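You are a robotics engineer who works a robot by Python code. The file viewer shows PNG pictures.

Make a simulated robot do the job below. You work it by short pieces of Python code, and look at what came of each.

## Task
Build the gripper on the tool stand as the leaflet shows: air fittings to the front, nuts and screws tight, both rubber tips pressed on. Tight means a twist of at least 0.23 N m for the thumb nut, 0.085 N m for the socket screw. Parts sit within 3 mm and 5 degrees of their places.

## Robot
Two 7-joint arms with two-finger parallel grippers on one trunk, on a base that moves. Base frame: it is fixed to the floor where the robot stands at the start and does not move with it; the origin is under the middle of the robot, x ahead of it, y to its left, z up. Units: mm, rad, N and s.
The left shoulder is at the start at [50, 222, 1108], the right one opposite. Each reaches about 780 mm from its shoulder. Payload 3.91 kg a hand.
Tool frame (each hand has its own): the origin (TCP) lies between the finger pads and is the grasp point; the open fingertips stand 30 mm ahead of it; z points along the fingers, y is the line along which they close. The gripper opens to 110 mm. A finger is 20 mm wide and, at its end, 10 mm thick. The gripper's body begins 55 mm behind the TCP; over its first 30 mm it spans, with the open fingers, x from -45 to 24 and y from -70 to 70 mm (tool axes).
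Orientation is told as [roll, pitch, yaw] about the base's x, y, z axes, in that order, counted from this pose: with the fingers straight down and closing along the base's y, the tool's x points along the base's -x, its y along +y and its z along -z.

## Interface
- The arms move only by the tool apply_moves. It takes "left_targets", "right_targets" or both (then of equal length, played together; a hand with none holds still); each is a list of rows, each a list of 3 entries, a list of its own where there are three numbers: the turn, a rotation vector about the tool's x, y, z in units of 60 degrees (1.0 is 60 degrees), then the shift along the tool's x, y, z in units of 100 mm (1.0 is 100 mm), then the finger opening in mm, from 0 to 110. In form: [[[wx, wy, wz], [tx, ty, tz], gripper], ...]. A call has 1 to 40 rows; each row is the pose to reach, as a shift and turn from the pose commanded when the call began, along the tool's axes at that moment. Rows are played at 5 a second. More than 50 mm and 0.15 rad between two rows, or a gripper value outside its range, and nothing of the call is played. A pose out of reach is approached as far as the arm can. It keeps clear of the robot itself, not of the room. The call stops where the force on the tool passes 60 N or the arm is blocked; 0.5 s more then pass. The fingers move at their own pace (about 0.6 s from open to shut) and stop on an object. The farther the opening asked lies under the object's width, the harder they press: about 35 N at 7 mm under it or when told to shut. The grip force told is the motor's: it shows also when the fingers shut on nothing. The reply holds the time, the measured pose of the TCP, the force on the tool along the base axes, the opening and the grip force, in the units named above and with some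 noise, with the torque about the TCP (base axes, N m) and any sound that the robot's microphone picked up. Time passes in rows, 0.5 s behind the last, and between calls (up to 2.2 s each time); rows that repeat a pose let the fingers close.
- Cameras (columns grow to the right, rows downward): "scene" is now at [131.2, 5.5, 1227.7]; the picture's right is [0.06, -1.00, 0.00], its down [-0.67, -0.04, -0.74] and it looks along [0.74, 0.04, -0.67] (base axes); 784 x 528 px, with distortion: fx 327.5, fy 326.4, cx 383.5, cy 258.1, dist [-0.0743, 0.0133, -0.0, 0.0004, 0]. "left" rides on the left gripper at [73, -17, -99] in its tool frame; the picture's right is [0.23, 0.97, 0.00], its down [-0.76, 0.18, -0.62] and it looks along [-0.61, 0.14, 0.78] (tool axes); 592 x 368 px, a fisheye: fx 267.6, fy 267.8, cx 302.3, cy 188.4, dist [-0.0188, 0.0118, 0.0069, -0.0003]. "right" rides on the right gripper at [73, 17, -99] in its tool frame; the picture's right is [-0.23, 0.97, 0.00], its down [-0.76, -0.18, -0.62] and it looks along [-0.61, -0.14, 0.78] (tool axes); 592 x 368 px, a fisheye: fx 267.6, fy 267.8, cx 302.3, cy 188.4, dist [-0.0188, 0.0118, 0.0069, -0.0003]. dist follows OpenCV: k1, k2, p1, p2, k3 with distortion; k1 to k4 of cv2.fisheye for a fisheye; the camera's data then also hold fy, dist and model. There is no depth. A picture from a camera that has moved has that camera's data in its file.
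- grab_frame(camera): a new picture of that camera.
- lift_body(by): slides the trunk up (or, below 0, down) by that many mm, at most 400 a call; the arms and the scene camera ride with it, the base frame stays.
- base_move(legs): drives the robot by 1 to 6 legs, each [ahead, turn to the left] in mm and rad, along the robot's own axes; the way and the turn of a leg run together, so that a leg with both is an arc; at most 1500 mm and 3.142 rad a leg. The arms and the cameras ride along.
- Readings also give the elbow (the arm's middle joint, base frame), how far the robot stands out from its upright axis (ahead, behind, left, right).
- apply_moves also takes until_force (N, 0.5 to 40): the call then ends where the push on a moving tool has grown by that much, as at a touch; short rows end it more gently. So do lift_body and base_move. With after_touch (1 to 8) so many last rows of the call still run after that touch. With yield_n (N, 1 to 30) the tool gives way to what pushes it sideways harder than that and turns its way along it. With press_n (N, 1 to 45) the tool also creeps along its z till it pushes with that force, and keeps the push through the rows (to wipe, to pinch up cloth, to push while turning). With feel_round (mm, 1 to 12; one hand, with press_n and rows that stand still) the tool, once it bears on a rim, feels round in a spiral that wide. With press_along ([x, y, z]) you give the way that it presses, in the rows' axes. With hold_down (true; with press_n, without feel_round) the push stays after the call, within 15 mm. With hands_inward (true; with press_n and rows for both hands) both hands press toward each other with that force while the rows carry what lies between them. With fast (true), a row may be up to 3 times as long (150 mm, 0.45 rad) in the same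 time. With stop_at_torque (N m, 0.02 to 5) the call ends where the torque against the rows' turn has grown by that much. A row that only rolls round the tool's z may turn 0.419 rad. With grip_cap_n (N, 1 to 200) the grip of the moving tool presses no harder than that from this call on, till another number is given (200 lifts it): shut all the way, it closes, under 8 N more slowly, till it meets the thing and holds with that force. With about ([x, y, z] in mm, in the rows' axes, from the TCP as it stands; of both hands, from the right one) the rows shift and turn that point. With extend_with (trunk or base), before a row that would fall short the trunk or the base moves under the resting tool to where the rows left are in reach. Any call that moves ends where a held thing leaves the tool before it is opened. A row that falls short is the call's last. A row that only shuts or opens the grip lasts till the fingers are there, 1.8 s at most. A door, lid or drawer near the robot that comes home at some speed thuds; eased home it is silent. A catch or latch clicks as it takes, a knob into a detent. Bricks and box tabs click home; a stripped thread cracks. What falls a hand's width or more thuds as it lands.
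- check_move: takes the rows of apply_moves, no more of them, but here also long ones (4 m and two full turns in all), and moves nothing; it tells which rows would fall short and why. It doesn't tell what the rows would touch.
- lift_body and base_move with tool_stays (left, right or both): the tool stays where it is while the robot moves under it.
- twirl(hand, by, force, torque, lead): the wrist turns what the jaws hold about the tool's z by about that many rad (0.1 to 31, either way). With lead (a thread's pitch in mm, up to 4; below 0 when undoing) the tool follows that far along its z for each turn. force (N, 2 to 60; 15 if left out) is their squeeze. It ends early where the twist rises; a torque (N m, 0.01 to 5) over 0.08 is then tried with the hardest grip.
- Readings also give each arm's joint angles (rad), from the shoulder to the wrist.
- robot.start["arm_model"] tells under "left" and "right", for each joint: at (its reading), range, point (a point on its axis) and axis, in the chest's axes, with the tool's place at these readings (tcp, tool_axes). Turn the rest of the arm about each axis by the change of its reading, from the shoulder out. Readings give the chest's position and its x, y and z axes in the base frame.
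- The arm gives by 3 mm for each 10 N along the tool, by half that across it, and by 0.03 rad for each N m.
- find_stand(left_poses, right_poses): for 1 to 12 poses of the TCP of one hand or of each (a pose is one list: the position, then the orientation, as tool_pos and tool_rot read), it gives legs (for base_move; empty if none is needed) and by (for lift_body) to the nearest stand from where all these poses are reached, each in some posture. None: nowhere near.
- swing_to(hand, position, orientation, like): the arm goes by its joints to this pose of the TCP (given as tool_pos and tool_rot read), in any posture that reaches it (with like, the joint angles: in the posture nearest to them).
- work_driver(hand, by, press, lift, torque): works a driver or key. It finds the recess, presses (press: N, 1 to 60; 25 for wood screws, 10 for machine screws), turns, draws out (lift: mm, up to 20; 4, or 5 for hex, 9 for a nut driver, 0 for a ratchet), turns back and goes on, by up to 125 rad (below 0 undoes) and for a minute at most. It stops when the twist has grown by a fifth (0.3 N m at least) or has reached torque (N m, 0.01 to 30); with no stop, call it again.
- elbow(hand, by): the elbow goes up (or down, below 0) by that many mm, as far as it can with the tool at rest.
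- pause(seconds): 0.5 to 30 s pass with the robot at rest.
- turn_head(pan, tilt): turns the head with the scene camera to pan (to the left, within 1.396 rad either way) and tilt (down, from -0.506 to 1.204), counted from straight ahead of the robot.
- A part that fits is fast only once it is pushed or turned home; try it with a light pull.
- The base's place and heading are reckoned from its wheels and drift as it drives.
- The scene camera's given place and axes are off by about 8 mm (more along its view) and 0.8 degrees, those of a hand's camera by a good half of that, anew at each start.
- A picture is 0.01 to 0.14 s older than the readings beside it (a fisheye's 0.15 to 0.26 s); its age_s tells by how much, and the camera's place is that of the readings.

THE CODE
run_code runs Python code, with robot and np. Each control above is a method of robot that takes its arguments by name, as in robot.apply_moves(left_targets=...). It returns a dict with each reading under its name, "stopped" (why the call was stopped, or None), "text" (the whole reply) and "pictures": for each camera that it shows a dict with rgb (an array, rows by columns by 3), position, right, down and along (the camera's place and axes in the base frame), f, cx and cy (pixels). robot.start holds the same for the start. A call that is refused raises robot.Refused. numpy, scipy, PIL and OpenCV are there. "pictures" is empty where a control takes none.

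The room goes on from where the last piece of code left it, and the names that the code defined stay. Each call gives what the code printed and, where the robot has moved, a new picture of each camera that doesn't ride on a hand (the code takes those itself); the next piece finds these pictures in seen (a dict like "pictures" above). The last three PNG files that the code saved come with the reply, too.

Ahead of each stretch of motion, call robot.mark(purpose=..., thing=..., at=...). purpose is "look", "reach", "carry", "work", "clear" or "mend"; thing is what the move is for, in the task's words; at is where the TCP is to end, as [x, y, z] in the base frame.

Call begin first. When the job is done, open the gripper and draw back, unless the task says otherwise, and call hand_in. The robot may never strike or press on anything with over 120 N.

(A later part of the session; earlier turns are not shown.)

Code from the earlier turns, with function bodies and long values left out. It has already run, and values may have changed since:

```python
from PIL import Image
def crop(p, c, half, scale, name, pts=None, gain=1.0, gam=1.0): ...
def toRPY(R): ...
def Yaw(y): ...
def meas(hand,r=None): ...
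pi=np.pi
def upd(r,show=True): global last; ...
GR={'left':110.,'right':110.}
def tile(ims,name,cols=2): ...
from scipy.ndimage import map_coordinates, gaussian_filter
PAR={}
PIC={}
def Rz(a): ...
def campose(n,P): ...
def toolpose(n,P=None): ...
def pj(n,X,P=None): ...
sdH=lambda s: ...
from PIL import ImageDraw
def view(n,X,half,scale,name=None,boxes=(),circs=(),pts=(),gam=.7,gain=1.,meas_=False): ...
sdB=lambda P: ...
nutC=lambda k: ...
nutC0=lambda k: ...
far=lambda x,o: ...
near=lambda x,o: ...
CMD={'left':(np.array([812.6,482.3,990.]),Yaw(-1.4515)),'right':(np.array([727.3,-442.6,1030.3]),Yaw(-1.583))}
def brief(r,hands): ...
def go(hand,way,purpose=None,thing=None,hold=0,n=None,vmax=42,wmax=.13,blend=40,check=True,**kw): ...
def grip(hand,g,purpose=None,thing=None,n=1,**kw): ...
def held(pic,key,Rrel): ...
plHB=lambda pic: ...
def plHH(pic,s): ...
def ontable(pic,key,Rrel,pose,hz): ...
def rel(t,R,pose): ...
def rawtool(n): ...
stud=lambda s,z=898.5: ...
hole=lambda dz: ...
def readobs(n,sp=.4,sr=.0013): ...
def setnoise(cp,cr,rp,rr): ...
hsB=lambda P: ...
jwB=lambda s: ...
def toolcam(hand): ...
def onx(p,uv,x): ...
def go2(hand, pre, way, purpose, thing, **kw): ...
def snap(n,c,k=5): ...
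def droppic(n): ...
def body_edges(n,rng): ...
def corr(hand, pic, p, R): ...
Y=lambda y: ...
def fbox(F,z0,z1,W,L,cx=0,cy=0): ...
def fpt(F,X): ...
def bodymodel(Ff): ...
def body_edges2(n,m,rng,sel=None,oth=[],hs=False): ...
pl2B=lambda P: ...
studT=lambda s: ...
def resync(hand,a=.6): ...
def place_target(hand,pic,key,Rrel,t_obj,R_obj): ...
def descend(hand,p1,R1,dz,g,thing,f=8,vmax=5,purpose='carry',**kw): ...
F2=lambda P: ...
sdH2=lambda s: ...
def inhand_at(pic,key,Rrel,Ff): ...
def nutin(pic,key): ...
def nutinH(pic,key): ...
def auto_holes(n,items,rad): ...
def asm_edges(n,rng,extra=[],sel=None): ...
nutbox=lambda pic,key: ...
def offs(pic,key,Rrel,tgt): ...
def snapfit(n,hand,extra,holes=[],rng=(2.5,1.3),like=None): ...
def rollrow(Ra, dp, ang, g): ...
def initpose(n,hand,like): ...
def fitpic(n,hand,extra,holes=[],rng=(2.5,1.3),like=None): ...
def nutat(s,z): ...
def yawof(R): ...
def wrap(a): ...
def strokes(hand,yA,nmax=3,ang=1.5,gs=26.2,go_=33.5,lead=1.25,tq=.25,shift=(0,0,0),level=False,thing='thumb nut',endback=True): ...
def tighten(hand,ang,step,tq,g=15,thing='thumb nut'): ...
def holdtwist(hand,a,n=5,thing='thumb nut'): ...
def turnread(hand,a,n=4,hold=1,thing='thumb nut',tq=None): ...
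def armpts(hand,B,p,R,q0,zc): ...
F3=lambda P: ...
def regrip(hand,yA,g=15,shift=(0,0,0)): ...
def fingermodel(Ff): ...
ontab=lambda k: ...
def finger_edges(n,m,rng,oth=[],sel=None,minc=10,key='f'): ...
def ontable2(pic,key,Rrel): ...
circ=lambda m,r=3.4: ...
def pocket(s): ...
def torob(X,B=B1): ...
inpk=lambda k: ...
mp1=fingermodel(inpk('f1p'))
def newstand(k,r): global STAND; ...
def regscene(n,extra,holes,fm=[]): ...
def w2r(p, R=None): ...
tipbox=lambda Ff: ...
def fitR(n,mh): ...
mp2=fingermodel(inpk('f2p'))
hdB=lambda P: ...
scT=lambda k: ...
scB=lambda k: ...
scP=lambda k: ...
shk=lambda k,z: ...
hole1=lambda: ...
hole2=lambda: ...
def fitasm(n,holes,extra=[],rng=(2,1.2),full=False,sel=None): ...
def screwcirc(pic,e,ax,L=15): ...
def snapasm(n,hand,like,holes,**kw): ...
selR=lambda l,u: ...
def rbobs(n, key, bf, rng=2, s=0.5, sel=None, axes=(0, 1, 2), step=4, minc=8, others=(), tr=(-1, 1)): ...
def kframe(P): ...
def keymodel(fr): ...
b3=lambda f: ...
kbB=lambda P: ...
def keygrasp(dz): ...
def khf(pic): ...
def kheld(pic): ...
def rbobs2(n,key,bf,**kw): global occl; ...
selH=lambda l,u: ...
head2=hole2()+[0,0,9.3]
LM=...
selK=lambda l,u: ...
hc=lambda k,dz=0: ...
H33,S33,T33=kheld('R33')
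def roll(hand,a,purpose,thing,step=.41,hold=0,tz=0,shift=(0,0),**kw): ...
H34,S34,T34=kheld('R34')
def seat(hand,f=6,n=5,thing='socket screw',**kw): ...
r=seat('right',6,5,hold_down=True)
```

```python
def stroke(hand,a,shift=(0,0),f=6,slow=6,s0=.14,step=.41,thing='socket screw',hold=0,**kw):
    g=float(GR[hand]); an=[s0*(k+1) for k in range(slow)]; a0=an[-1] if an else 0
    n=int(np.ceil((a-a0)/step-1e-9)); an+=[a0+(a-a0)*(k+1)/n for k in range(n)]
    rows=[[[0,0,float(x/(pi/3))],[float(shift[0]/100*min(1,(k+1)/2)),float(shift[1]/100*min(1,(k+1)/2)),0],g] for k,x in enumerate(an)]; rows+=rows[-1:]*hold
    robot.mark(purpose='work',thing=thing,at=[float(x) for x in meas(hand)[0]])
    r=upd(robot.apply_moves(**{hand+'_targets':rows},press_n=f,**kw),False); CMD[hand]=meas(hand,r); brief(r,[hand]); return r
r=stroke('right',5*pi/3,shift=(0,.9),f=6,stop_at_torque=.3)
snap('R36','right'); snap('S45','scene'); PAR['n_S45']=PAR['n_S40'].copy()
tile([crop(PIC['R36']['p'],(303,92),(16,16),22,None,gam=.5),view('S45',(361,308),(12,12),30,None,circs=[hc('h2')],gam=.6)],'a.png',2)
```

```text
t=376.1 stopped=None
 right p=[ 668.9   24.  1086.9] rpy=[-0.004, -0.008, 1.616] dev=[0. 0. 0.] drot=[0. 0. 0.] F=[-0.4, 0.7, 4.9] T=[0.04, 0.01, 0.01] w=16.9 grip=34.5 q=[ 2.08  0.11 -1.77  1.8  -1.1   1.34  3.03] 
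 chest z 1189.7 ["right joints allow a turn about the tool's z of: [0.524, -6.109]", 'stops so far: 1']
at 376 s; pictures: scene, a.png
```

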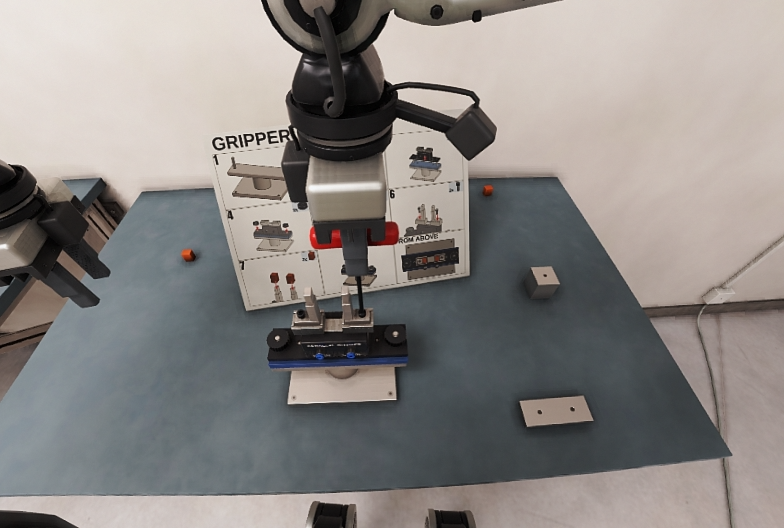

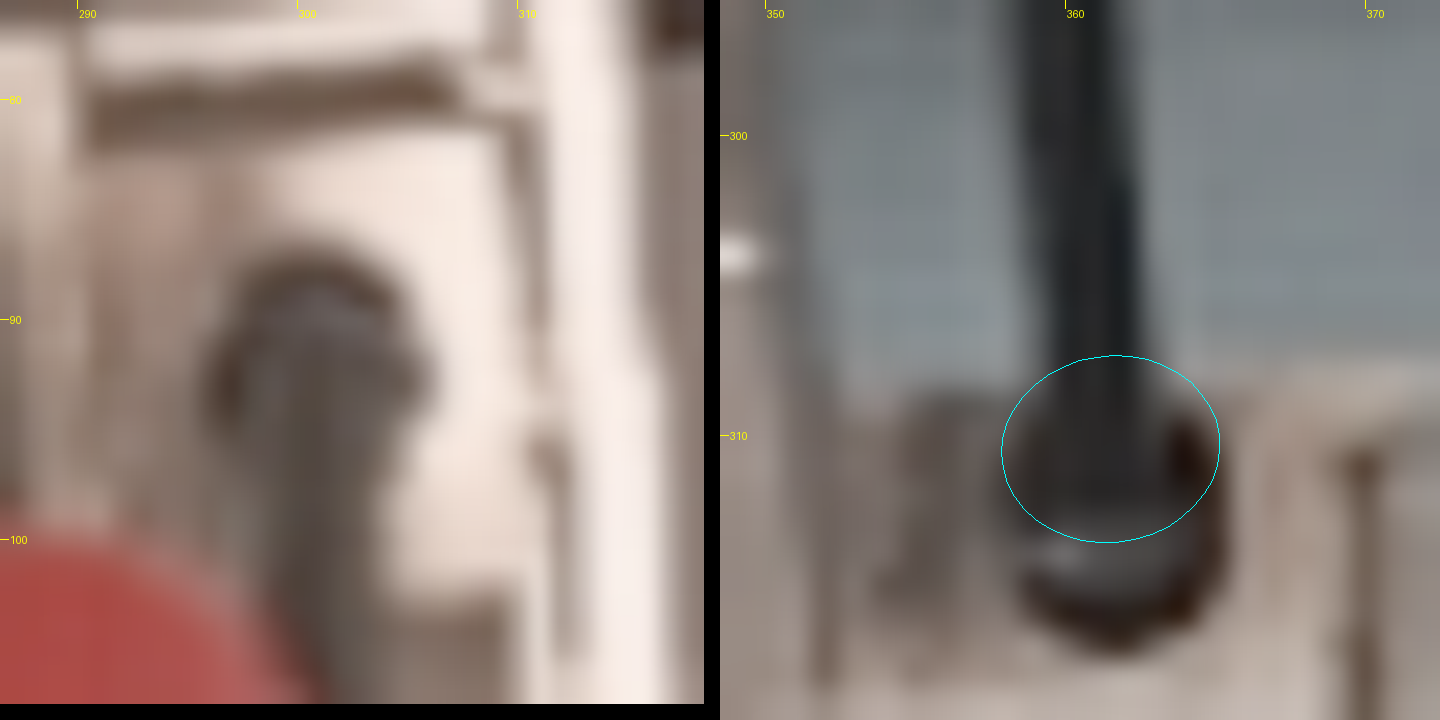

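```python
import cv2
from scipy.ndimage import map_coordinates
from scipy.optimize import least_squares
def gray(n): return PIC[n]['p']['rgb'].astype(float).mean(2)
def align(n,ref,box,mask=None):
    x0,y0,x1,y1=box; Y,X=np.mgrid[y0:y1,x0:x1].astype(float); A=gaussian_filter(gray(ref),.7)[y0:y1,x0:x1]; B=gaussian_filter(gray(n),.7)
    m=np.ones_like(A,bool) if mask is None else mask(X,Y)
    f=lambda p:((p[2]*map_coordinates(B,[Y+p[1],X+p[0]],order=3)+p[3])-A)[m]
    return least_squares(f,[0,0,1,0],loss='soft_l1',f_scale=8).x
def headcmp(ns,ref,c,name='a.png'):
    ims=[]
    for n in ns:
        p=align(n,ref,(c[0]-22,c[1]-4,c[0]+22,c[1]+24),lambda X,Y:np.hypot(X-c[0],Y-c[1])>8)
        Y,X=np.mgrid[c[1]-8:c[1]+10:1/20,c[0]-8:c[0]+8:1/20]
        im=np.clip(p[2]*map_coordinates(gray(n),[Y+p[1],X+p[0]],order=3)+p[3],0,255); im=Image.fromarray((255*(im/255)**.55).astype('uint8')).convert('RGB'); d=ImageDraw.Draw(im); d.text((3,3),n,fill=(255,255,0))
        for yy in range(0,360,40): d.line([0,yy,12,yy],fill=(0,255,0)); d.line([308,yy,320,yy],fill=(0,255,0))
        ims.append(im); print(n,p.round(2))
    tile(ims,name,min(6,len(ims)))
headcmp(['S38','S41','S42','S43','S44','S45'],'S38',(361,312))
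```

```text
S38 [0. 0. 1. 0.]
S41 [0.01 0.64 0.97 2.44]
S42 [0.06 0.41 0.99 1.02]
S43 [0.12 1.07 0.98 2.3 ]
S44 [0.15 1.   0.99 2.46]
S45 [0.26 0.96 0.98 2.98]
at 376 s; pictures: a.png
```

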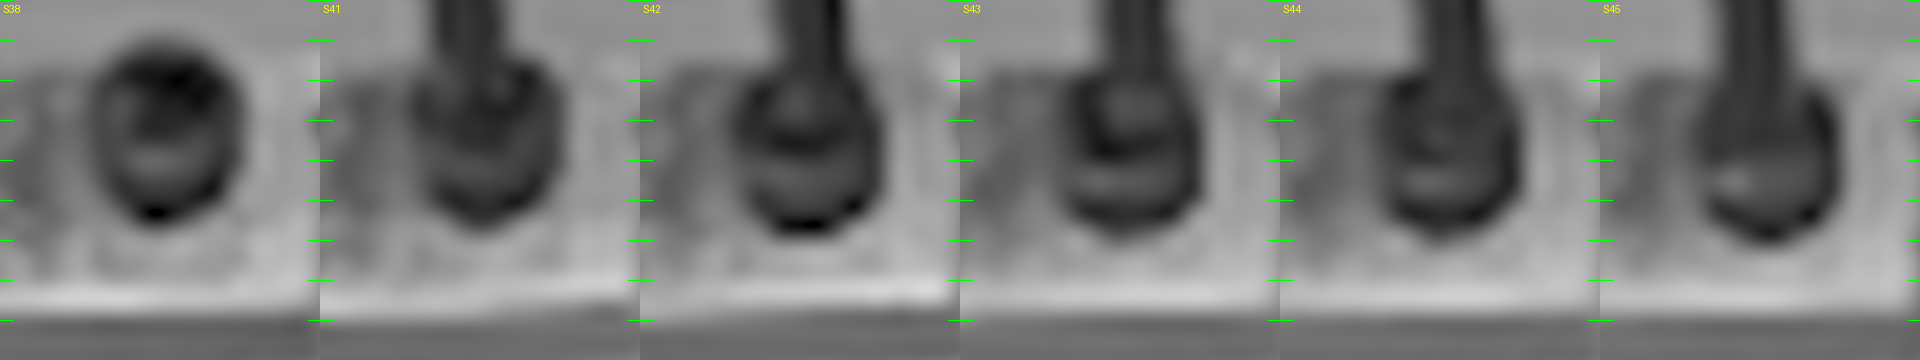

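```python
def headgap(n,ref,k,verbose=True):
    hole=hole2() if k==2 else hole1(); c=np.round(pj(ref,hole+[0,0,5])[0]).astype(int)
    p=align(n,ref,(c[0]-22,c[1]-4,c[0]+22,c[1]+24),lambda X,Y:np.hypot(X-c[0],Y-c[1])>8)
    G=gaussian_filter((PIC[n]['p']['rgb'].astype(float).mean(2)/255)**2.2,.4)
    o=campose(ref,PAR)[0]; a0=np.arctan2(*(o-hole)[[1,0]]); out=[]
    pts=[]
    for da in np.radians(np.arange(-90,91,10)):
        e=np.array([np.cos(a0+da),np.sin(a0+da),0]); cc=pj(ref,hole+[0,0,2.5])[0]; u=pj(ref,hole+[0,0,2.5]+4.3*e)[0]; dr=(u-cc)/np.linalg.norm(u-cc)
        s=np.arange(-2.4,2.41,.05); q=u+s[:,None]*dr+p[:2]; v=map_coordinates(G,[q[:,1],q[:,0]],order=3)
        lo=v[:50].min(); i0=v[:50].argmin(); hi=v[-12:].mean(); j=i0+np.argmax(v[i0:]>(lo+hi)/2); pts.append(u+s[j]*dr)
    pts=np.array(pts); th=np.linspace(0,2*pi,720)
    def f(x):
        C=pj(ref,hole+[0,x[0],x[1]]+x[2]*np.c_[np.cos(th),np.sin(th),0*th]); cc=C.mean(0)
        d=np.linalg.norm(pts[:,None]-C[None],axis=2); j=d.argmin(1); nn=C[j]-cc; nn/=np.linalg.norm(nn,axis=1)[:,None]
        return np.r_[np.sum((pts-C[j])*nn,1)[2:-2],(x[2]-4.5)*6]
    x=least_squares(f,[0,2,4.5],diff_step=None,x_scale=1,jac='3-point',loss='soft_l1',f_scale=.3).x
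    if verbose: print(n,'dy %.2f gap %.2f r %.2f'%tuple(x))
    return x
for n in ['S38','S39','S40','S41','S42','S43','S44','S45']: headgap(n,'S38',2)
for n in ['S38','S39','S40','S45']: headgap(n,'S38',1)
```

```text
S38 dy -0.01 gap 2.49 r 4.50
S39 dy -0.26 gap 2.34 r 4.51
S40 dy -0.08 gap 2.02 r 4.51
S41 dy -0.02 gap 2.01 r 4.51
S42 dy -0.06 gap 1.05 r 4.52
S43 dy 0.01 gap 0.53 r 4.51
S44 dy 0.09 gap 0.39 r 4.51
S45 dy -0.04 gap 0.02 r 4.51
S38 dy 0.38 gap 0.53 r 4.48
S39 dy 0.37 gap 0.42 r 4.48
S40 dy 0.29 gap 1.46 r 4.48
S45 dy 0.36 gap 0.60 r 4.48
at 376 s; pictures: none, as the robot has not moved
```

```python
def backstroke(hand,flats=5,lift=6.5,thing='socket screw'):
    g=float(GR[hand]); a=flats*pi/3; n=int(np.ceil((a-.04)/.415))
    rows=[[[0,0,-.02/(pi/3)],[0,0,-lift*.55/100],g],[[0,0,-.04/(pi/3)],[0,0,-lift/100],g]]
    rows+=[[[0,0,float(-(.04+(a-.04)*s)/(pi/3))],[0,0,-lift/100],g] for s in np.arange(1,n+1)/n]
    robot.mark(purpose='work',thing=thing,at=[float(x) for x in meas(hand)[0]+[0,0,lift-2]])
    r=upd(robot.apply_moves(**{hand+'_targets':rows}),False); CMD[hand]=meas(hand,r); brief(r,[hand]); return r
r=backstroke('right',5,7)
snap('R37','right'); snap('S46','scene'); PAR['n_S46']=PAR['n_S40'].copy(); headgap('S46','S38',2)
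tile([crop(PIC['R37']['p'],(303,92),(16,16),22,None,gam=.5),view('S46',(361,308),(12,12),30,None,circs=[hc('h2')],gam=.6)],'a.png',2)
```

```text
t=379.5 stopped=None
 right p=[ 668.9   23.1 1091.3] rpy=[0.003, -0.003, 0.578] dev=[0. 0. 0.] drot=[0. 0. 0.] F=[-0.5, 0.3, -0.4] T=[0.02, -0.03, -0.01] w=16.9 grip=35.3 q=[ 1.7   0.12 -1.39  1.79 -1.4   1.73 -2.09] 
 chest z 1189.3 ["right joints allow a turn about the tool's z of: [5.76, -0.873]", 'stops so far: 1']
S46 dy -0.07 gap 0.07 r 4.51
at 379 s; pictures: scene, a.png
```

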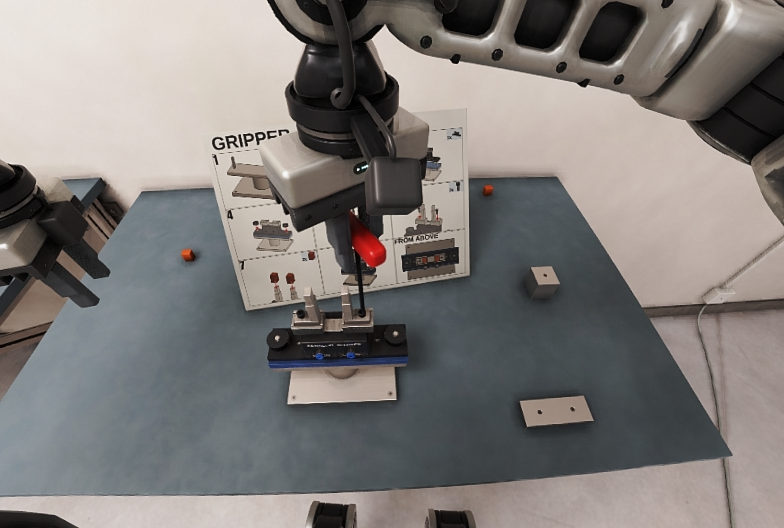

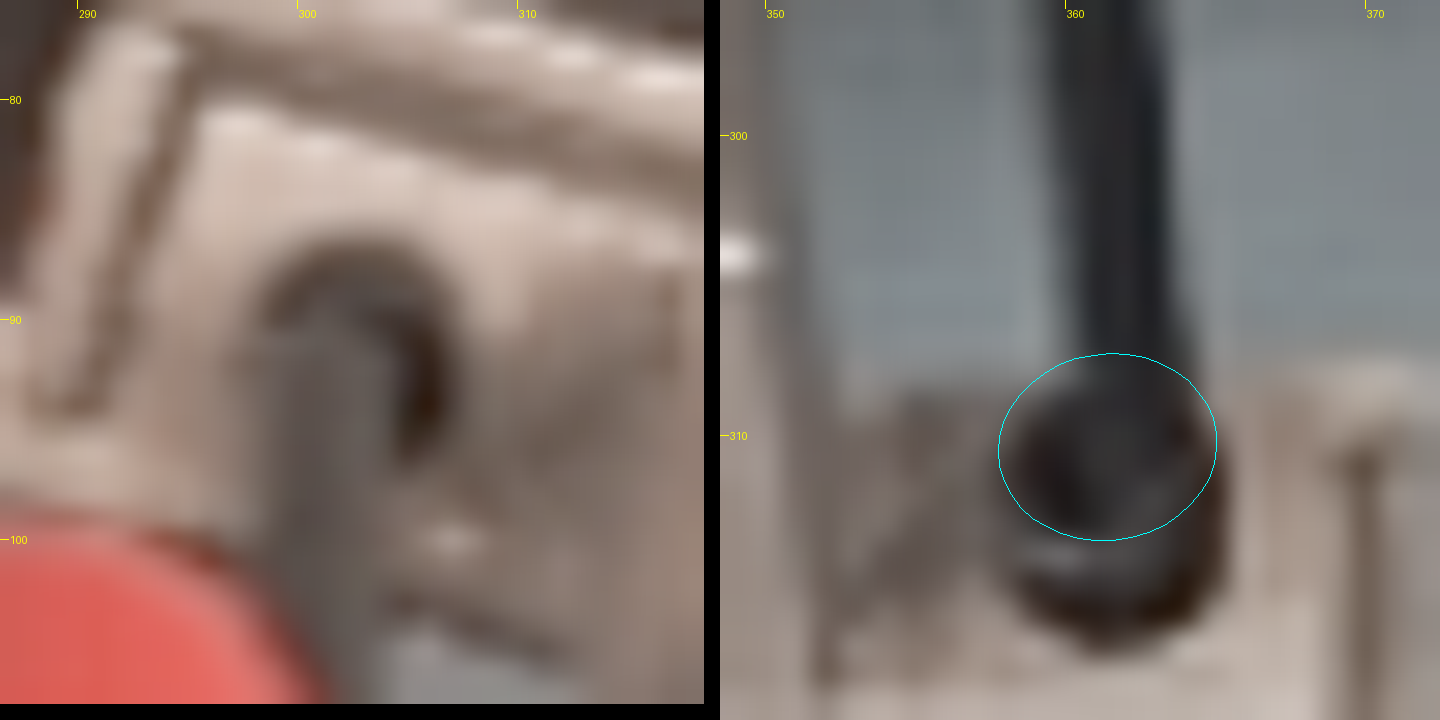

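```python
def slowstroke(hand,a,shift=(0,0),pre=2,f=6,step=.07,tq=.1,thing='socket screw',**kw):
    g=float(GR[hand]); n=int(np.ceil(a/step-1e-9)); an=[0]*pre+[a*(k+1)/n for k in range(n)]
    rows=[[[0,0,float(x/(pi/3))],[float(shift[0]/100),float(shift[1]/100),0],g] for x in an]
    robot.mark(purpose='work',thing=thing,at=[float(x) for x in meas(hand)[0]-[0,0,5 if pre else 0]])
    y0=toRPY(meas(hand)[1])[2]
    r=upd(robot.apply_moves(**{hand+'_targets':rows},press_n=f,stop_at_torque=tq,**kw),False); CMD[hand]=meas(hand,r); brief(r,[hand]); print('turned',round((y0-toRPY(meas(hand)[1])[2]+.3)%(2*pi)-.3,3)); return r
def look2(nr,ns,k=2):
    snap(nr,'right'); snap(ns,'scene'); PAR['n_'+ns]=PAR['n_S40'].copy(); headgap(ns,'S38',k)
    tile([crop(PIC[nr]['p'],(302,92),(16,16),20,None,gam=.5),view(ns,PAR['h%d'%k]+[0,0,2],(12,12),27,None,circs=[hc('h%d'%k)],gam=.6)],'a.png',2)
r=slowstroke('right',2.9,shift=(0,1.2),pre=3,step=.08,tq=.11)
look2('R38','S47')
```

```text
t=388.2 stopped=None
 right p=[ 668.1   25.7 1087.6] rpy=[0.004, 0.007, -2.323] dev=[0. 0. 0.] drot=[0. 0. 0.] F=[1.0, -0.4, 4.2] T=[0.0, -0.01, -0.02] w=16.9 grip=35.3 q=[ 1.85  0.12 -1.54  1.8  -1.29  1.57  0.78] 
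 chest z 1189.3 ["right joints allow a turn about the tool's z of: [2.793, -3.84]", 'stops so far: 1']
turned 2.901
S47 dy 0.01 gap -0.26 r 4.52
at 388 s; pictures: scene, a.png
```

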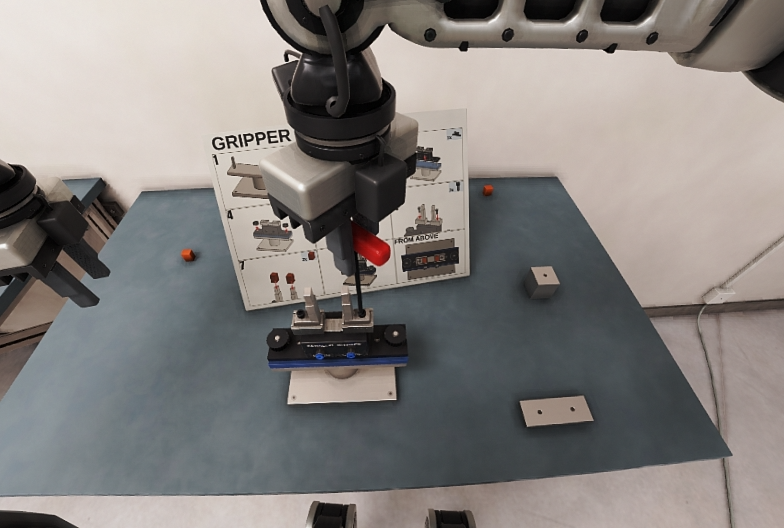

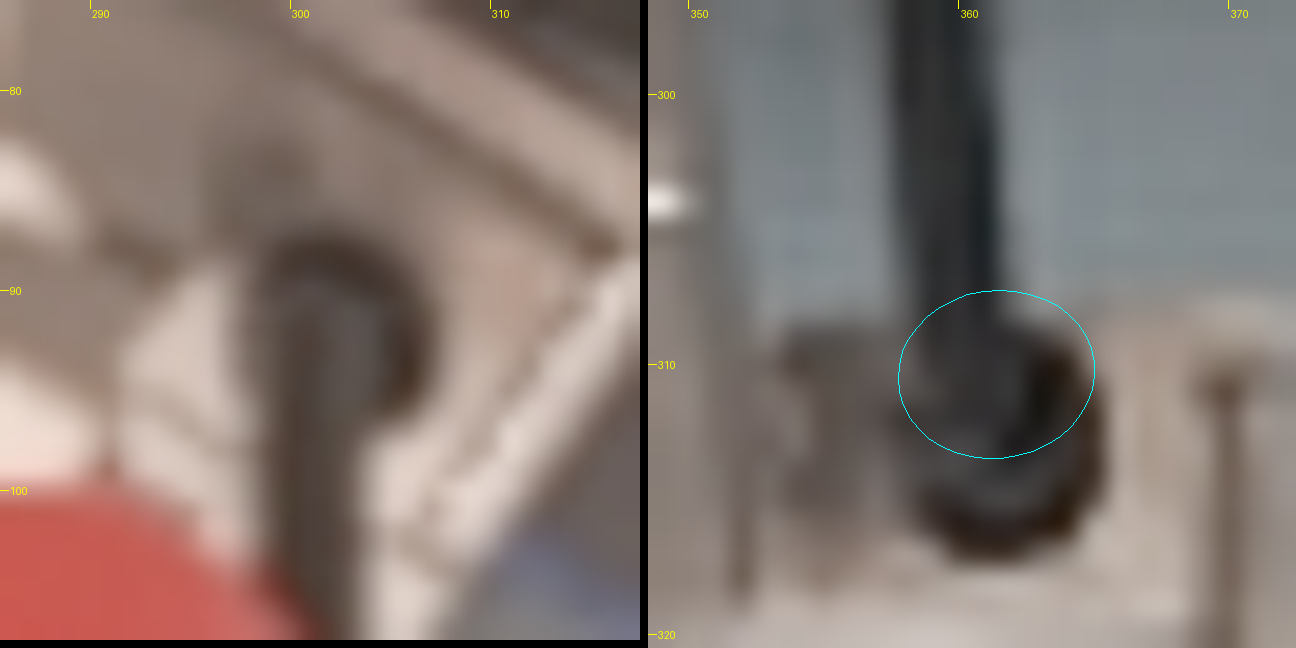

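```python
D=[('R31',304.6,302.0,'S40',362.0-361.4),('R32',301.5,301.9,'S41',360.6-361.4),('R33',300.6,301.2,'S42',361.3-361.3),('R34',302.0,301.3,'S43',361.8-361.5),('R35',302.4,301.3,'S44',362.0-361.5),('R36',300.8,301.0,'S45',361.2-361.6),('R37',302.8,301.3,'S46',362.3-361.5),('R38',302.0,301.0,'S47',360.1-361.4)]
def res(x,pr=False):
    out=[]
    for n,uh,ut,sn,ds in D:
        p,R=meas('right',PIC[n]['r']); e=np.array([x[2],x[3],127.5]) if n not in('R31','R32') else np.array([x[2],x[3]+.65,127.5])
        tip=p+R@e; d=np.r_[x[:2],0]-np.r_[tip[:2],0]; right=R@np.array([-.23,.97,0])
        out+=[d@right-(uh-ut)*.88, d[1]-ds*1.2]
        if pr: print(n,'screw-tip',d[:2].round(2),'res',np.round(out[-2:],2),'z',p[2])
    return np.array(out+[(x[2]+.6)*.3,x[3]*.3])
x=least_squares(res,[669,24.5,0,0]).x; print(x); res(x,True)
```

```text
[669.15  24.53  -0.01  -0.05]
R31 screw-tip [1.21 1.57] res [-0.34  0.85] z 1100.0
R32 screw-tip [ 0.12 -1.37] res [-0.47 -0.41] z 1095.1
R33 screw-tip [1.12 0.07] res [-0.56  0.07] z 1094.1
R34 screw-tip [0.8 0.7] res [-0.23  0.34] z 1093.5
R35 screw-tip [-0.46  1.11] res [0.23 0.51] z 1088.9
R36 screw-tip [-0.27 -0.52] res [ 0.34 -0.04] z 1086.9
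R37 screw-tip [0.1  0.94] res [-0.47 -0.02] z 1091.3
R38 screw-tip [ 0.11 -1.5 ] res [0.43 0.06] z 1087.6
at 388 s; pictures: none, as the robot has not moved
```

```python
sh=meas('right')[1].T@np.array([.3,-1.2,0])
r=slowstroke('right',2.1,shift=sh[:2],pre=0,step=.08,tq=.11,f=5)
look2('R39','S48')
```

```text
t=394.3 stopped=None
 right p=[ 667.7   24.6 1083.4] rpy=[-0.011, -0.004, 1.857] dev=[0. 0. 0.] drot=[0. 0. 0.] F=[1.3, 1.8, 4.7] T=[0.22, -0.1, -0.01] w=16.9 grip=35.3 q=[ 2.04  0.12 -1.74  1.81 -1.14  1.36  2.82] 
 chest z 1189.3 ["right joints allow a turn about the tool's z of: [0.698, -5.934]", 'stops so far: 1']
turned 2.103
S48 dy -0.03 gap -0.56 r 4.52
at 394 s; pictures: scene, a.png
```

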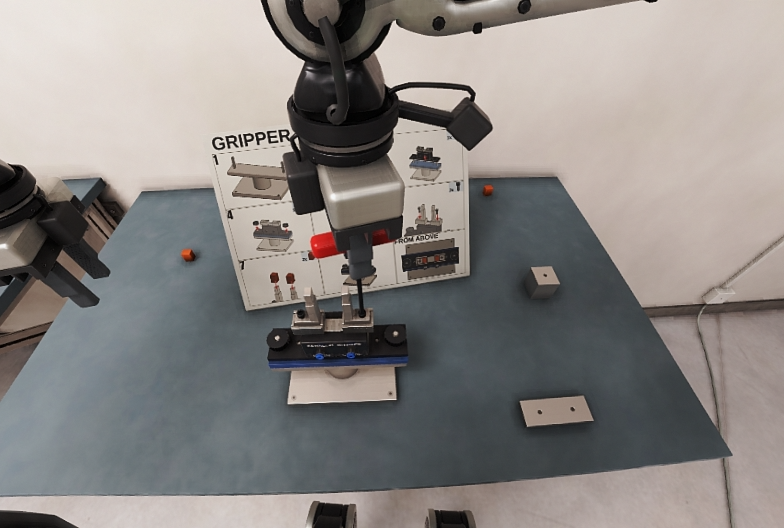

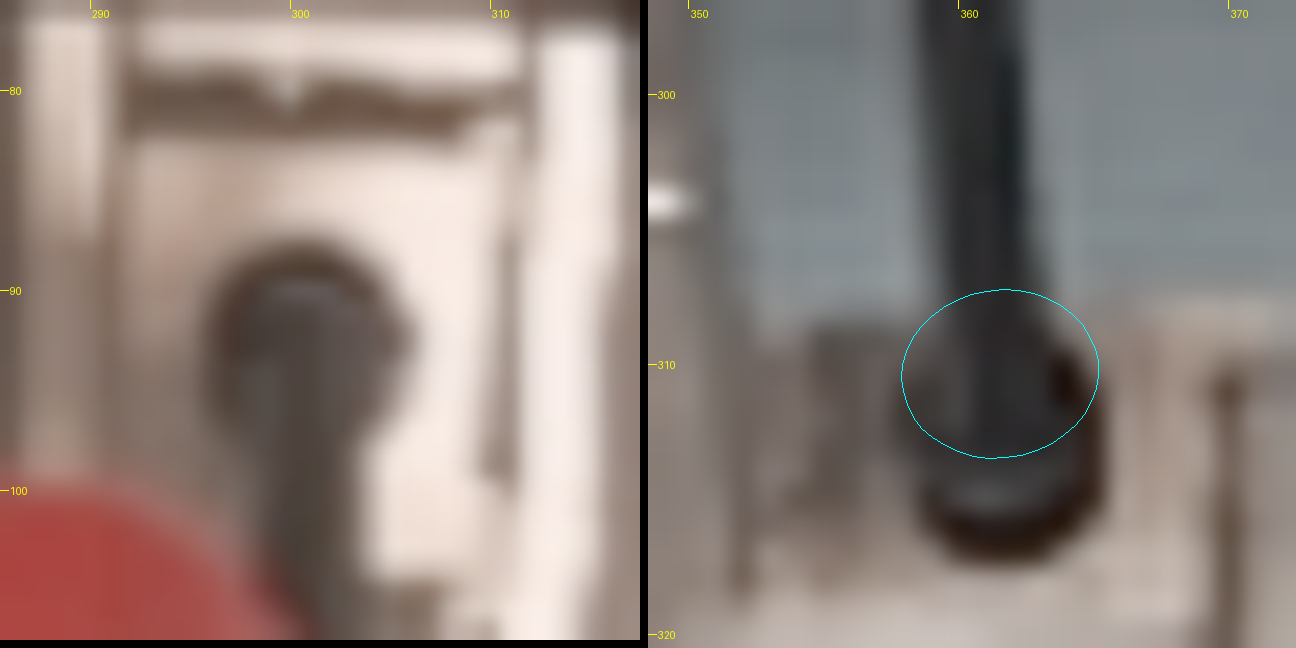

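```python
def backstroke(hand,flats=5,lift=7.5,shift=(0,0),thing='socket screw'):
    g=float(GR[hand]); a=flats*pi/3; n=int(np.ceil((a-.04)/.415)); s_=meas(hand)[1].T@np.r_[shift,0]; sx,sy=float(s_[0]/100),float(s_[1]/100)
    rows=[[[0,0,-.02/(pi/3)],[sx,sy,-lift*.55/100],g],[[0,0,-.04/(pi/3)],[sx,sy,-lift/100],g]]
    rows+=[[[0,0,float(-(.04+(a-.04)*s)/(pi/3))],[sx,sy,-lift/100],g] for s in np.arange(1,n+1)/n]
    robot.mark(purpose='work',thing=thing,at=[float(x) for x in meas(hand)[0]+[0,0,lift-2]])
    r=upd(robot.apply_moves(**{hand+'_targets':rows}),False); CMD[hand]=meas(hand,r); brief(r,[hand]); return r
SCR=np.array([669.15,24.53])
def tipoff():
    p,R=meas('right'); d=SCR-(p+R@[0,0,127.5])[:2]; print('screw - tip (readings)',d.round(2),'z',p[2]); return d
tipoff()
r=backstroke('right',5,8,(.35,.7)); d=tipoff()
r=slowstroke('right',2.9,pre=3,step=.08,tq=.11,f=5); tipoff()
look2('R40','S49')
```

```text
screw - tip (readings) [ 0.25 -0.96] z 1083.4
t=397.8 stopped=None
 right p=[ 668.4   23.2 1089.7] rpy=[-0.001, 0.001, 0.807] dev=[0. 0. 0.] drot=[0. 0. 0.] F=[-0.2, 0.0, -0.3] T=[0.0, 0.01, -0.01] w=16.9 grip=35.1 q=[ 1.69  0.11 -1.39  1.79 -1.41  1.74 -2.32] 
 chest z 1190.8 ["right joints allow a turn about the tool's z of: [5.934, -0.698]", 'stops so far: 1']
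screw - tip (readings) [0.75 1.51] z 1089.7
t=406.2 stopped=None
 right p=[ 669.3   25.1 1086. ] rpy=[0.005, 0.004, -2.086] dev=[0. 0. 0.] drot=[0. 0. 0.] F=[1.5, 0.9, 4.5] T=[0.07, -0.09, 0.06] w=16.9 grip=35.0 q=[ 1.83  0.13 -1.54  1.8  -1.31  1.58  0.55] 
 chest z 1190.8 ["right joints allow a turn about the tool's z of: [3.142, -3.491]", 'stops so far: 1']
turned 2.893
screw - tip (readings) [-0.96 -0.7 ] z 1086.0
S49 dy 0.03 gap -0.85 r 4.51
at 406 s; pictures: scene, a.png
```

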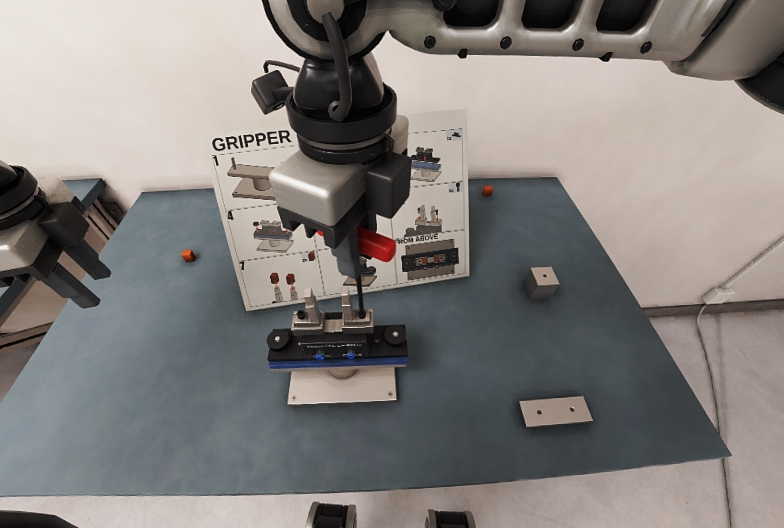

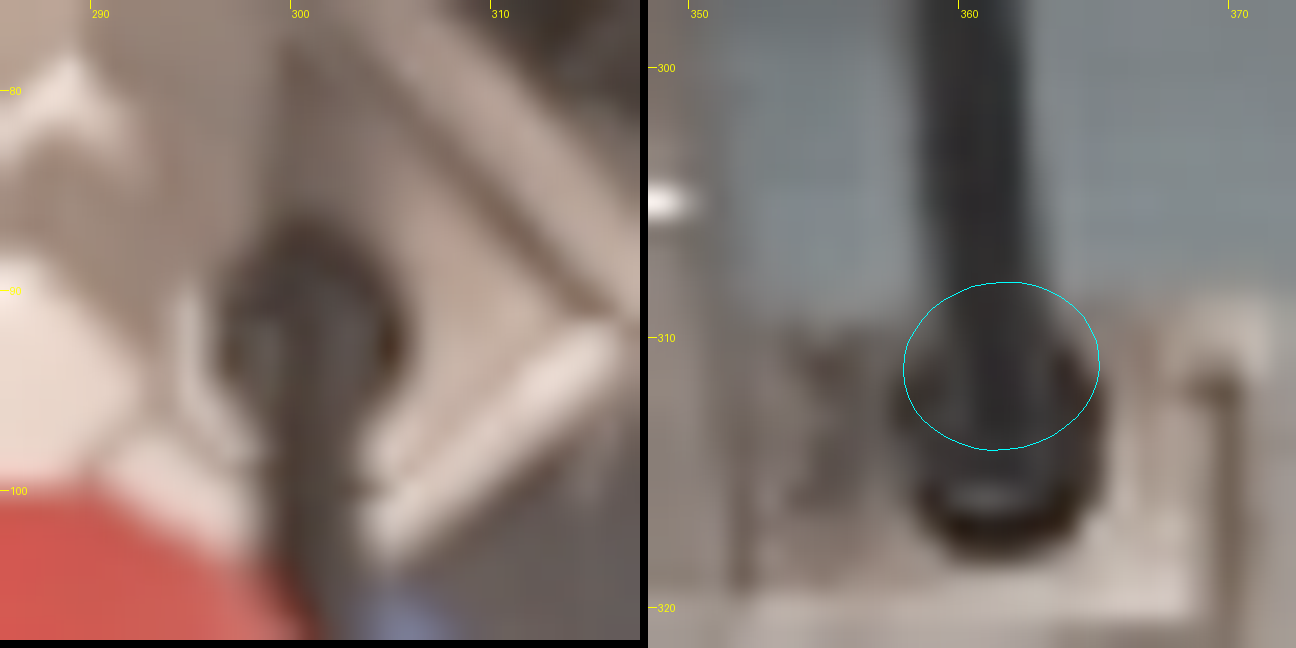

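```python
r=slowstroke('right',2.2,pre=0,step=.06,tq=.10,f=6); tipoff()
look2('R41','S50')
```

```text
t=416.0 stopped=None
 right p=[ 668.5   23.5 1082.8] rpy=[-0.009, 0.001, 2.001] dev=[0. 0. 0.] drot=[0. 0. 0.] F=[1.8, 2.0, 3.5] T=[0.22, -0.14, 0.09] w=16.9 grip=35.0 q=[ 2.02  0.12 -1.72  1.81 -1.16  1.38  2.69] 
 chest z 1190.7 ["right joints allow a turn about the tool's z of: [0.873, -5.76]", 'stops so far: 1']
turned 2.196
screw - tip (readings) [-0.45  0.67] z 1082.8
S50 dy -0.09 gap -1.10 r 4.51
at 416 s; pictures: scene, a.png
```

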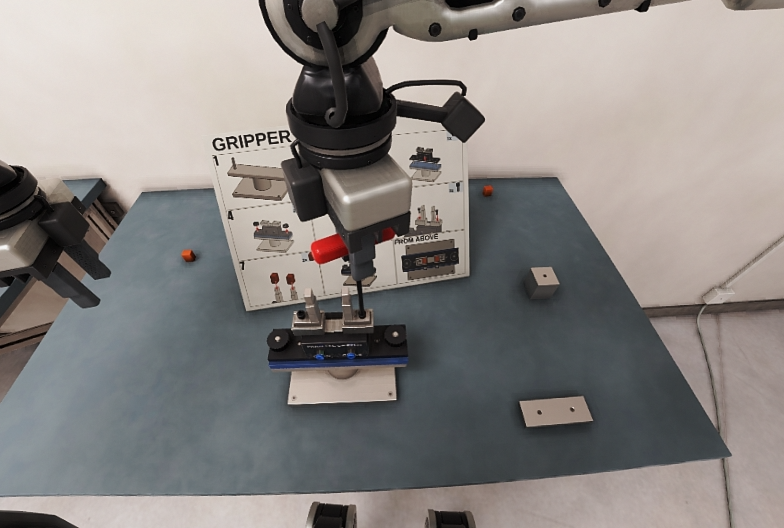

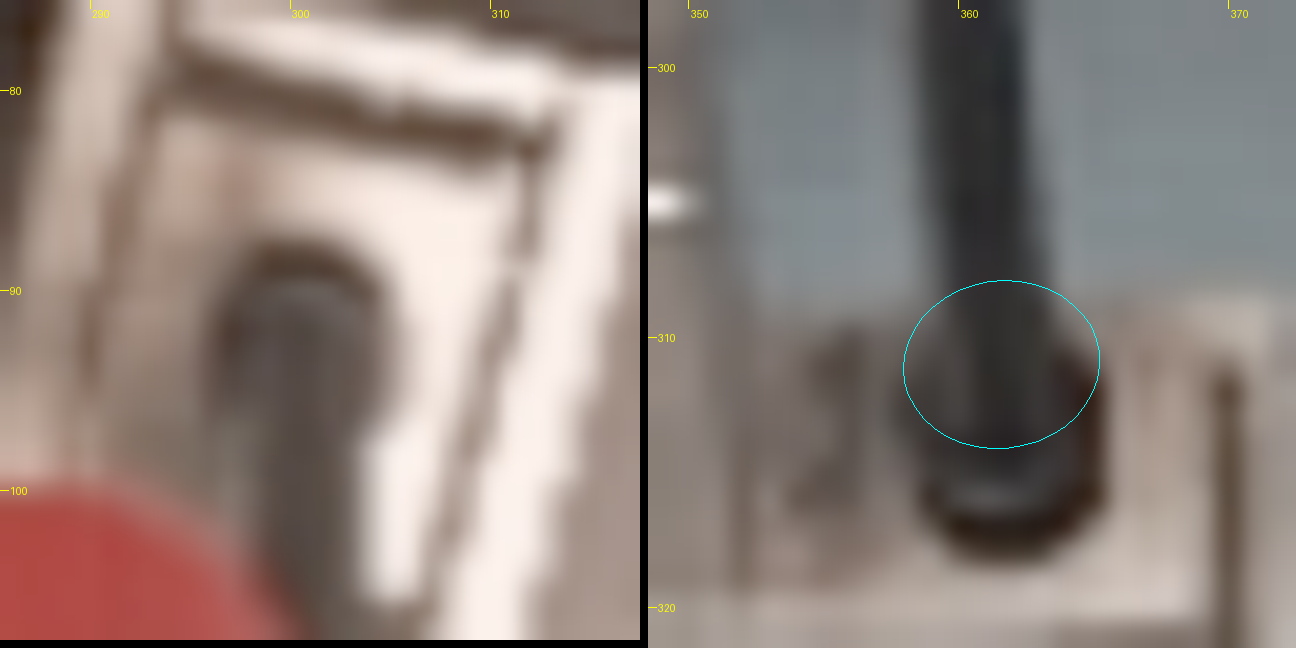

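```python
g_=robot.grab_frame(camera='right'); print([k for k in g_.keys()]); print(g_['text'][:300])
c_=robot.check_move(right_targets=[[[0,0,.5],[0,0,0],0]]); print([k for k in c_.keys()]); print(c_['text'][:600])
```

```text
['stopped', 'text', 'taken', 'pictures']
taken
['stopped', 'text', 'every row is in reach', 'pictures']
every row is in reach
at 416 s; pictures: scene
```

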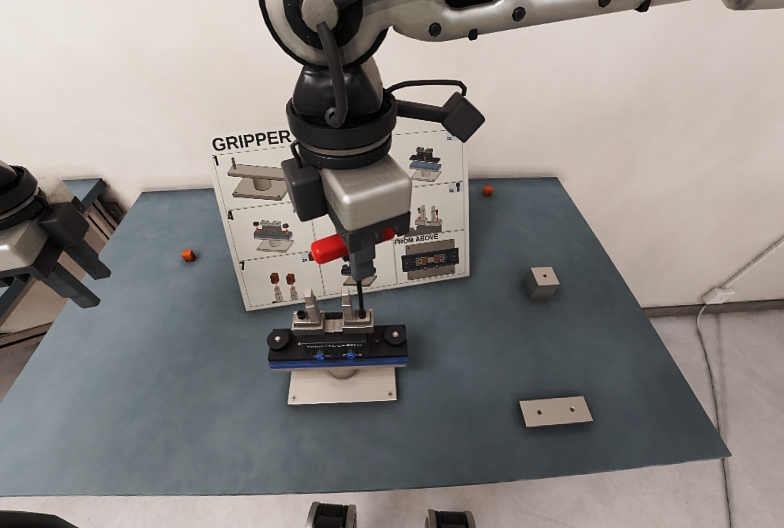

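```python
r=slowstroke('right',.28,pre=0,step=.04,tq=.08,f=6); tipoff()
```

```text
t=417.7 stopped=None
 right p=[ 668.5   23.  1082.8] rpy=[-0.011, -0.008, 1.717] dev=[0. 0. 0.] drot=[0. 0. 0.] F=[1.7, 1.5, 5.3] T=[0.22, -0.07, 0.1] w=16.9 grip=35.2 q=[ 2.05  0.12 -1.75  1.81 -1.14  1.35  2.96] 
 chest z 1190.8 ["right joints allow a turn about the tool's z of: [0.524, -5.934]", 'stops so far: 1']
turned 0.284
screw - tip (readings) [-0.59  0.32] z 1082.8
at 418 s; pictures: scene
```

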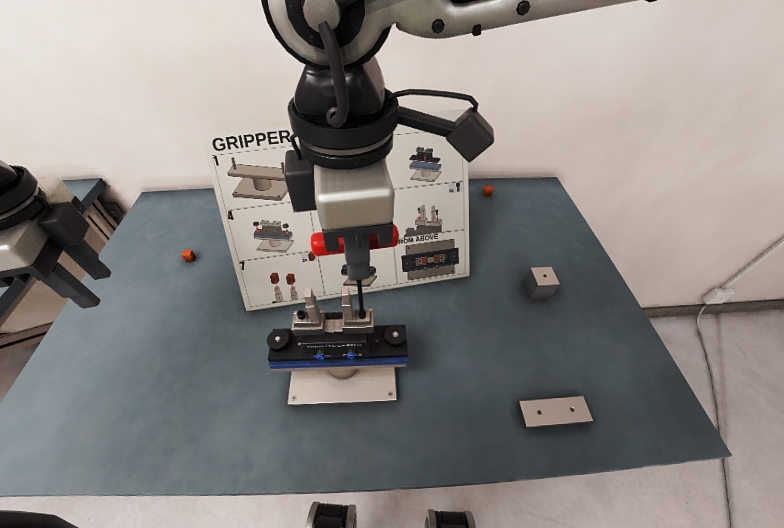

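```python
r=backstroke('right',4,8,(.8,.7)); d=tipoff()
r=slowstroke('right',1.7,pre=3,step=.06,tq=.15,f=7); tipoff()
look2('R42','S51')
```

```text
t=420.7 stopped=None
 right p=[ 668.4   24.  1088.2] rpy=[-0.001, -0.005, -0.375] dev=[0. 0. 0.] drot=[0. 0. 0.] F=[-0.5, -0.1, -1.0] T=[0.0, 0.02, -0.01] w=16.9 grip=34.7 q=[ 1.7   0.11 -1.4   1.79 -1.41  1.72 -1.13] 
 chest z 1190.8 ["right joints allow a turn about the tool's z of: [4.712, -1.745]", 'stops so far: 1']
screw - tip (readings) [0.2  0.88] z 1088.2
t=426.7 stopped=stopped in row 24 (right hand): the torque grew by the amount asked; the commanded pose is now the measured one
 right p=[ 669.2   24.  1083.9] rpy=[0.009, 0.0, -1.573] dev=[0. 0. 0.] drot=[0. 0. 0.] F=[0.3, 0.2, 0.8] T=[0.04, 0.02, 0.06] w=16.9 grip=35.0 q=[ 1.75  0.12 -1.47  1.8  -1.38  1.65  0.06] 
 chest z 1190.7 ["right joints allow a turn about the tool's z of: [3.665, -2.967]", 'stops so far: 1', 'stopped in row 24 (right hand): the torque grew by the amount asked; the commanded pose is now the measured one']
turned 1.198
screw - tip (readings) [-1.2   0.53] z 1083.9
S51 dy -0.04 gap -1.17 r 4.51
at 427 s; pictures: scene, a.png
```

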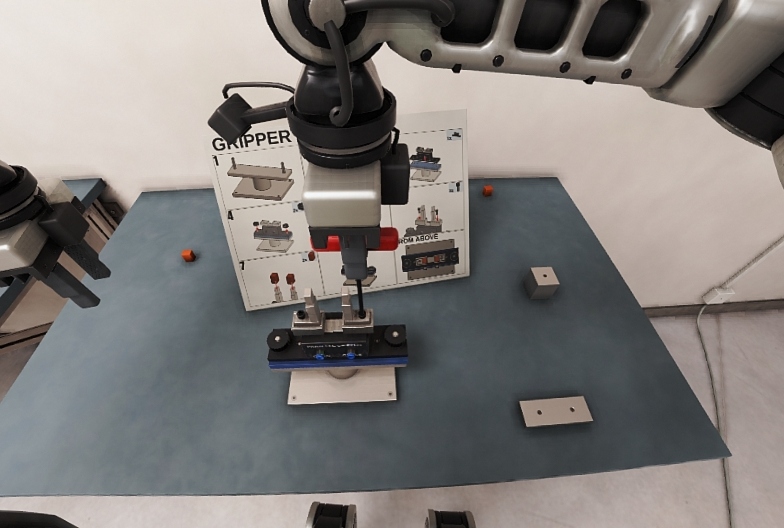

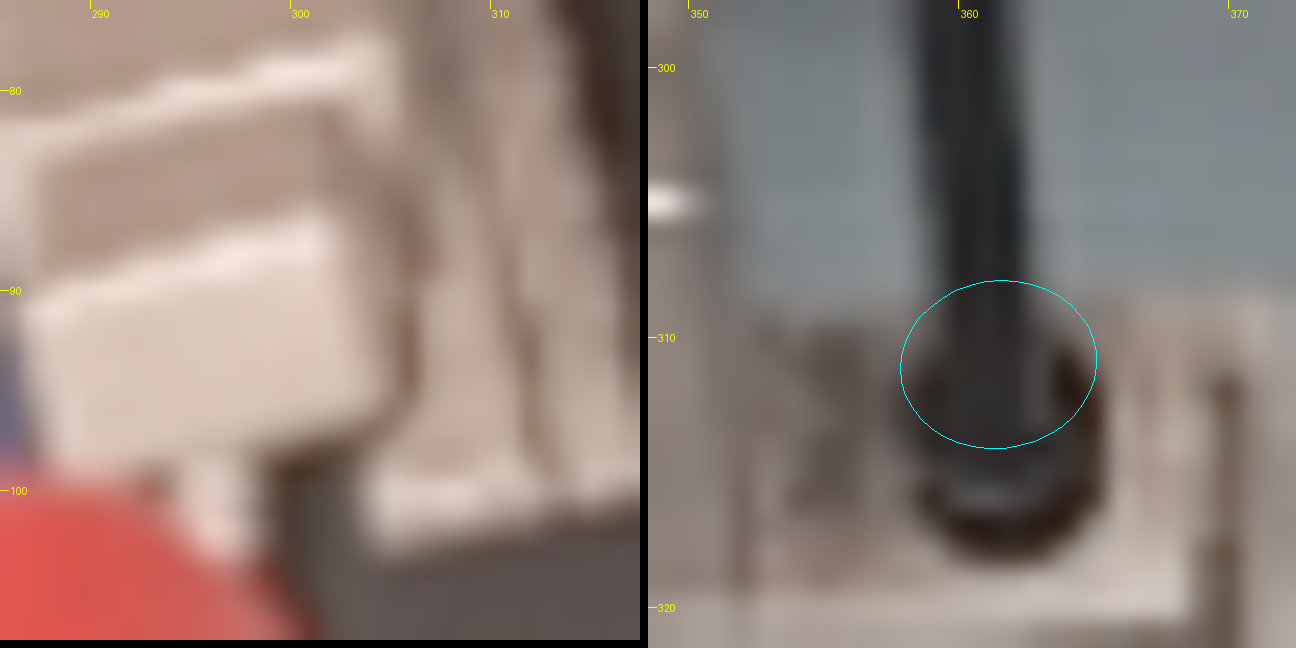

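```python
r=slowstroke('right',.2,pre=0,step=.04,tq=.22,f=7); tipoff()
```

```text
t=429.0 stopped=None
 right p=[ 669.2   24.1 1083.8] rpy=[0.007, 0.003, -1.767] dev=[0. 0. 0.] drot=[0. 0. 0.] F=[-1.0, -0.3, 7.0] T=[-0.1, 0.03, 0.18] w=16.9 grip=34.6 q=[ 1.76  0.12 -1.48  1.8  -1.37  1.64  0.25] 
 chest z 1190.8 ["right joints allow a turn about the tool's z of: [3.316, -3.142]", 'stops so far: 1']
turned 0.194
screw - tip (readings) [-1.    0.23] z 1083.8
at 429 s; pictures: scene
```

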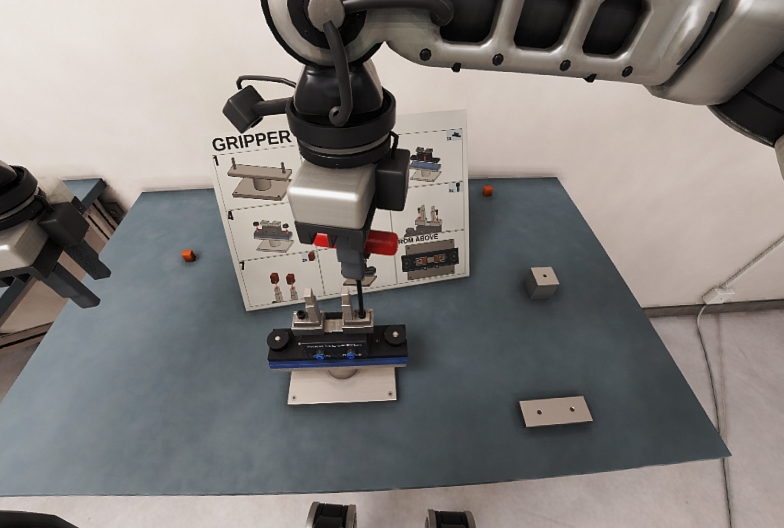

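```python
p0,Ra=meas('right'); CMD['right']=(p0+[0,0,-2.1],Ra); y0=toRPY(Ra)[2]
Rl=Yaw(.8); t=np.array([668.3,98.6,1096.5])
r=go2('right',[(p0+[0,0,3],Ra@Rz(-.03),0),(p0+[0,-.5,12],Ra@Rz(-.04),0)],[(p0+[0,-1,62],Yaw(y0+.6),0),([668.5,98.6,1148],Yaw(.25),0),(t+[0,0,12],Rl,0),(t,Rl,0),(t,Rl,0)][:4],'carry','hex key',wmax=.145,blend=16,vmax=36)
```

```text
t=433.8 stopped=None
 right p=[ 666.5   98.9 1094.5] rpy=[0.002, 0.002, 0.798] dev=[-1.8  0.3 -2. ] drot=[-0.  3. -2.] F=[0.3, -0.3, -0.9] T=[-0.01, -0.01, -0.01] w=16.9 grip=35.0 q=[ 1.75 -0.13 -1.43  1.54 -1.39  1.7  -2.32] 
 chest z 1190.0 ["right joints allow a turn about the tool's z of: [5.76, -0.698]", 'stops so far: 1']
at 434 s; pictures: scene
```

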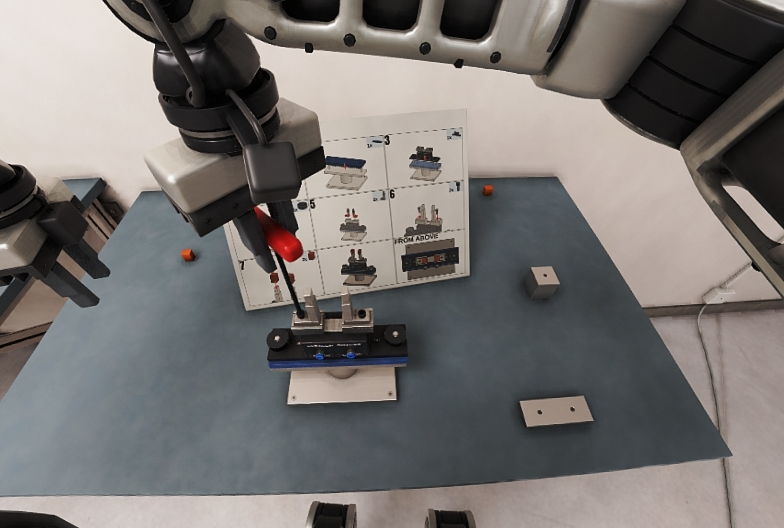

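```python
snap('R43','right'); initpose('R43','right','R32'); readobs('R43',1.2,.0015); snap('S52','scene'); PAR['n_S52']=PAR['n_S40'].copy()
SCR=np.array([668.0,98.2]); tipoff()
selK2=lambda l,u: u[1]<97 or u[0]>335 or u[0]<250
fitasm('R43',[('sR',sdH(-1),3.5),('sL',sdH(1),3.5),('stL',studT(1),6)],sel=selK2)
t_,R_=toolpose('R43'); tipK=np.array([-.3,0,127.7]); print('head-tip',PAR['h1']-(t_+R_@tipK))
tile([view('R43',(290,90),(110,90),4,None,mp1['boxes']+mp2['boxes'],gam=.8),view('R43',(302,92),(16,16),22,None,circs=[hc('h1')],pts=[t_+R_@tipK],gam=.5),view('S52',PAR['h1']+[0,0,5],(14,14),25,None,circs=[hc('h1')],pts=[t_+R_@tipK],gam=.6),view('S52',PAR['h2'],(14,14),25,None,gam=.6)],'a.png',2)
```

```text
screw - tip (readings) [ 1.86 -0.7 ] z 1094.5
code16:87: RuntimeWarning: invalid value encountered in scalar divide
  c=c+[np.sum(w*xx)/w.sum(),np.sum(w*yy)/w.sum()]
sR [nan nan]; sL [nan nan]; stL [nan nan]; [(nan, ('R43', 'read')), (nan, ('R43', 'sR')), (nan, ('R43', 'sL')), (nan, ('R43', 'stL'))]
head-tip [nan nan nan]
at 434 s; pictures: a.png
```

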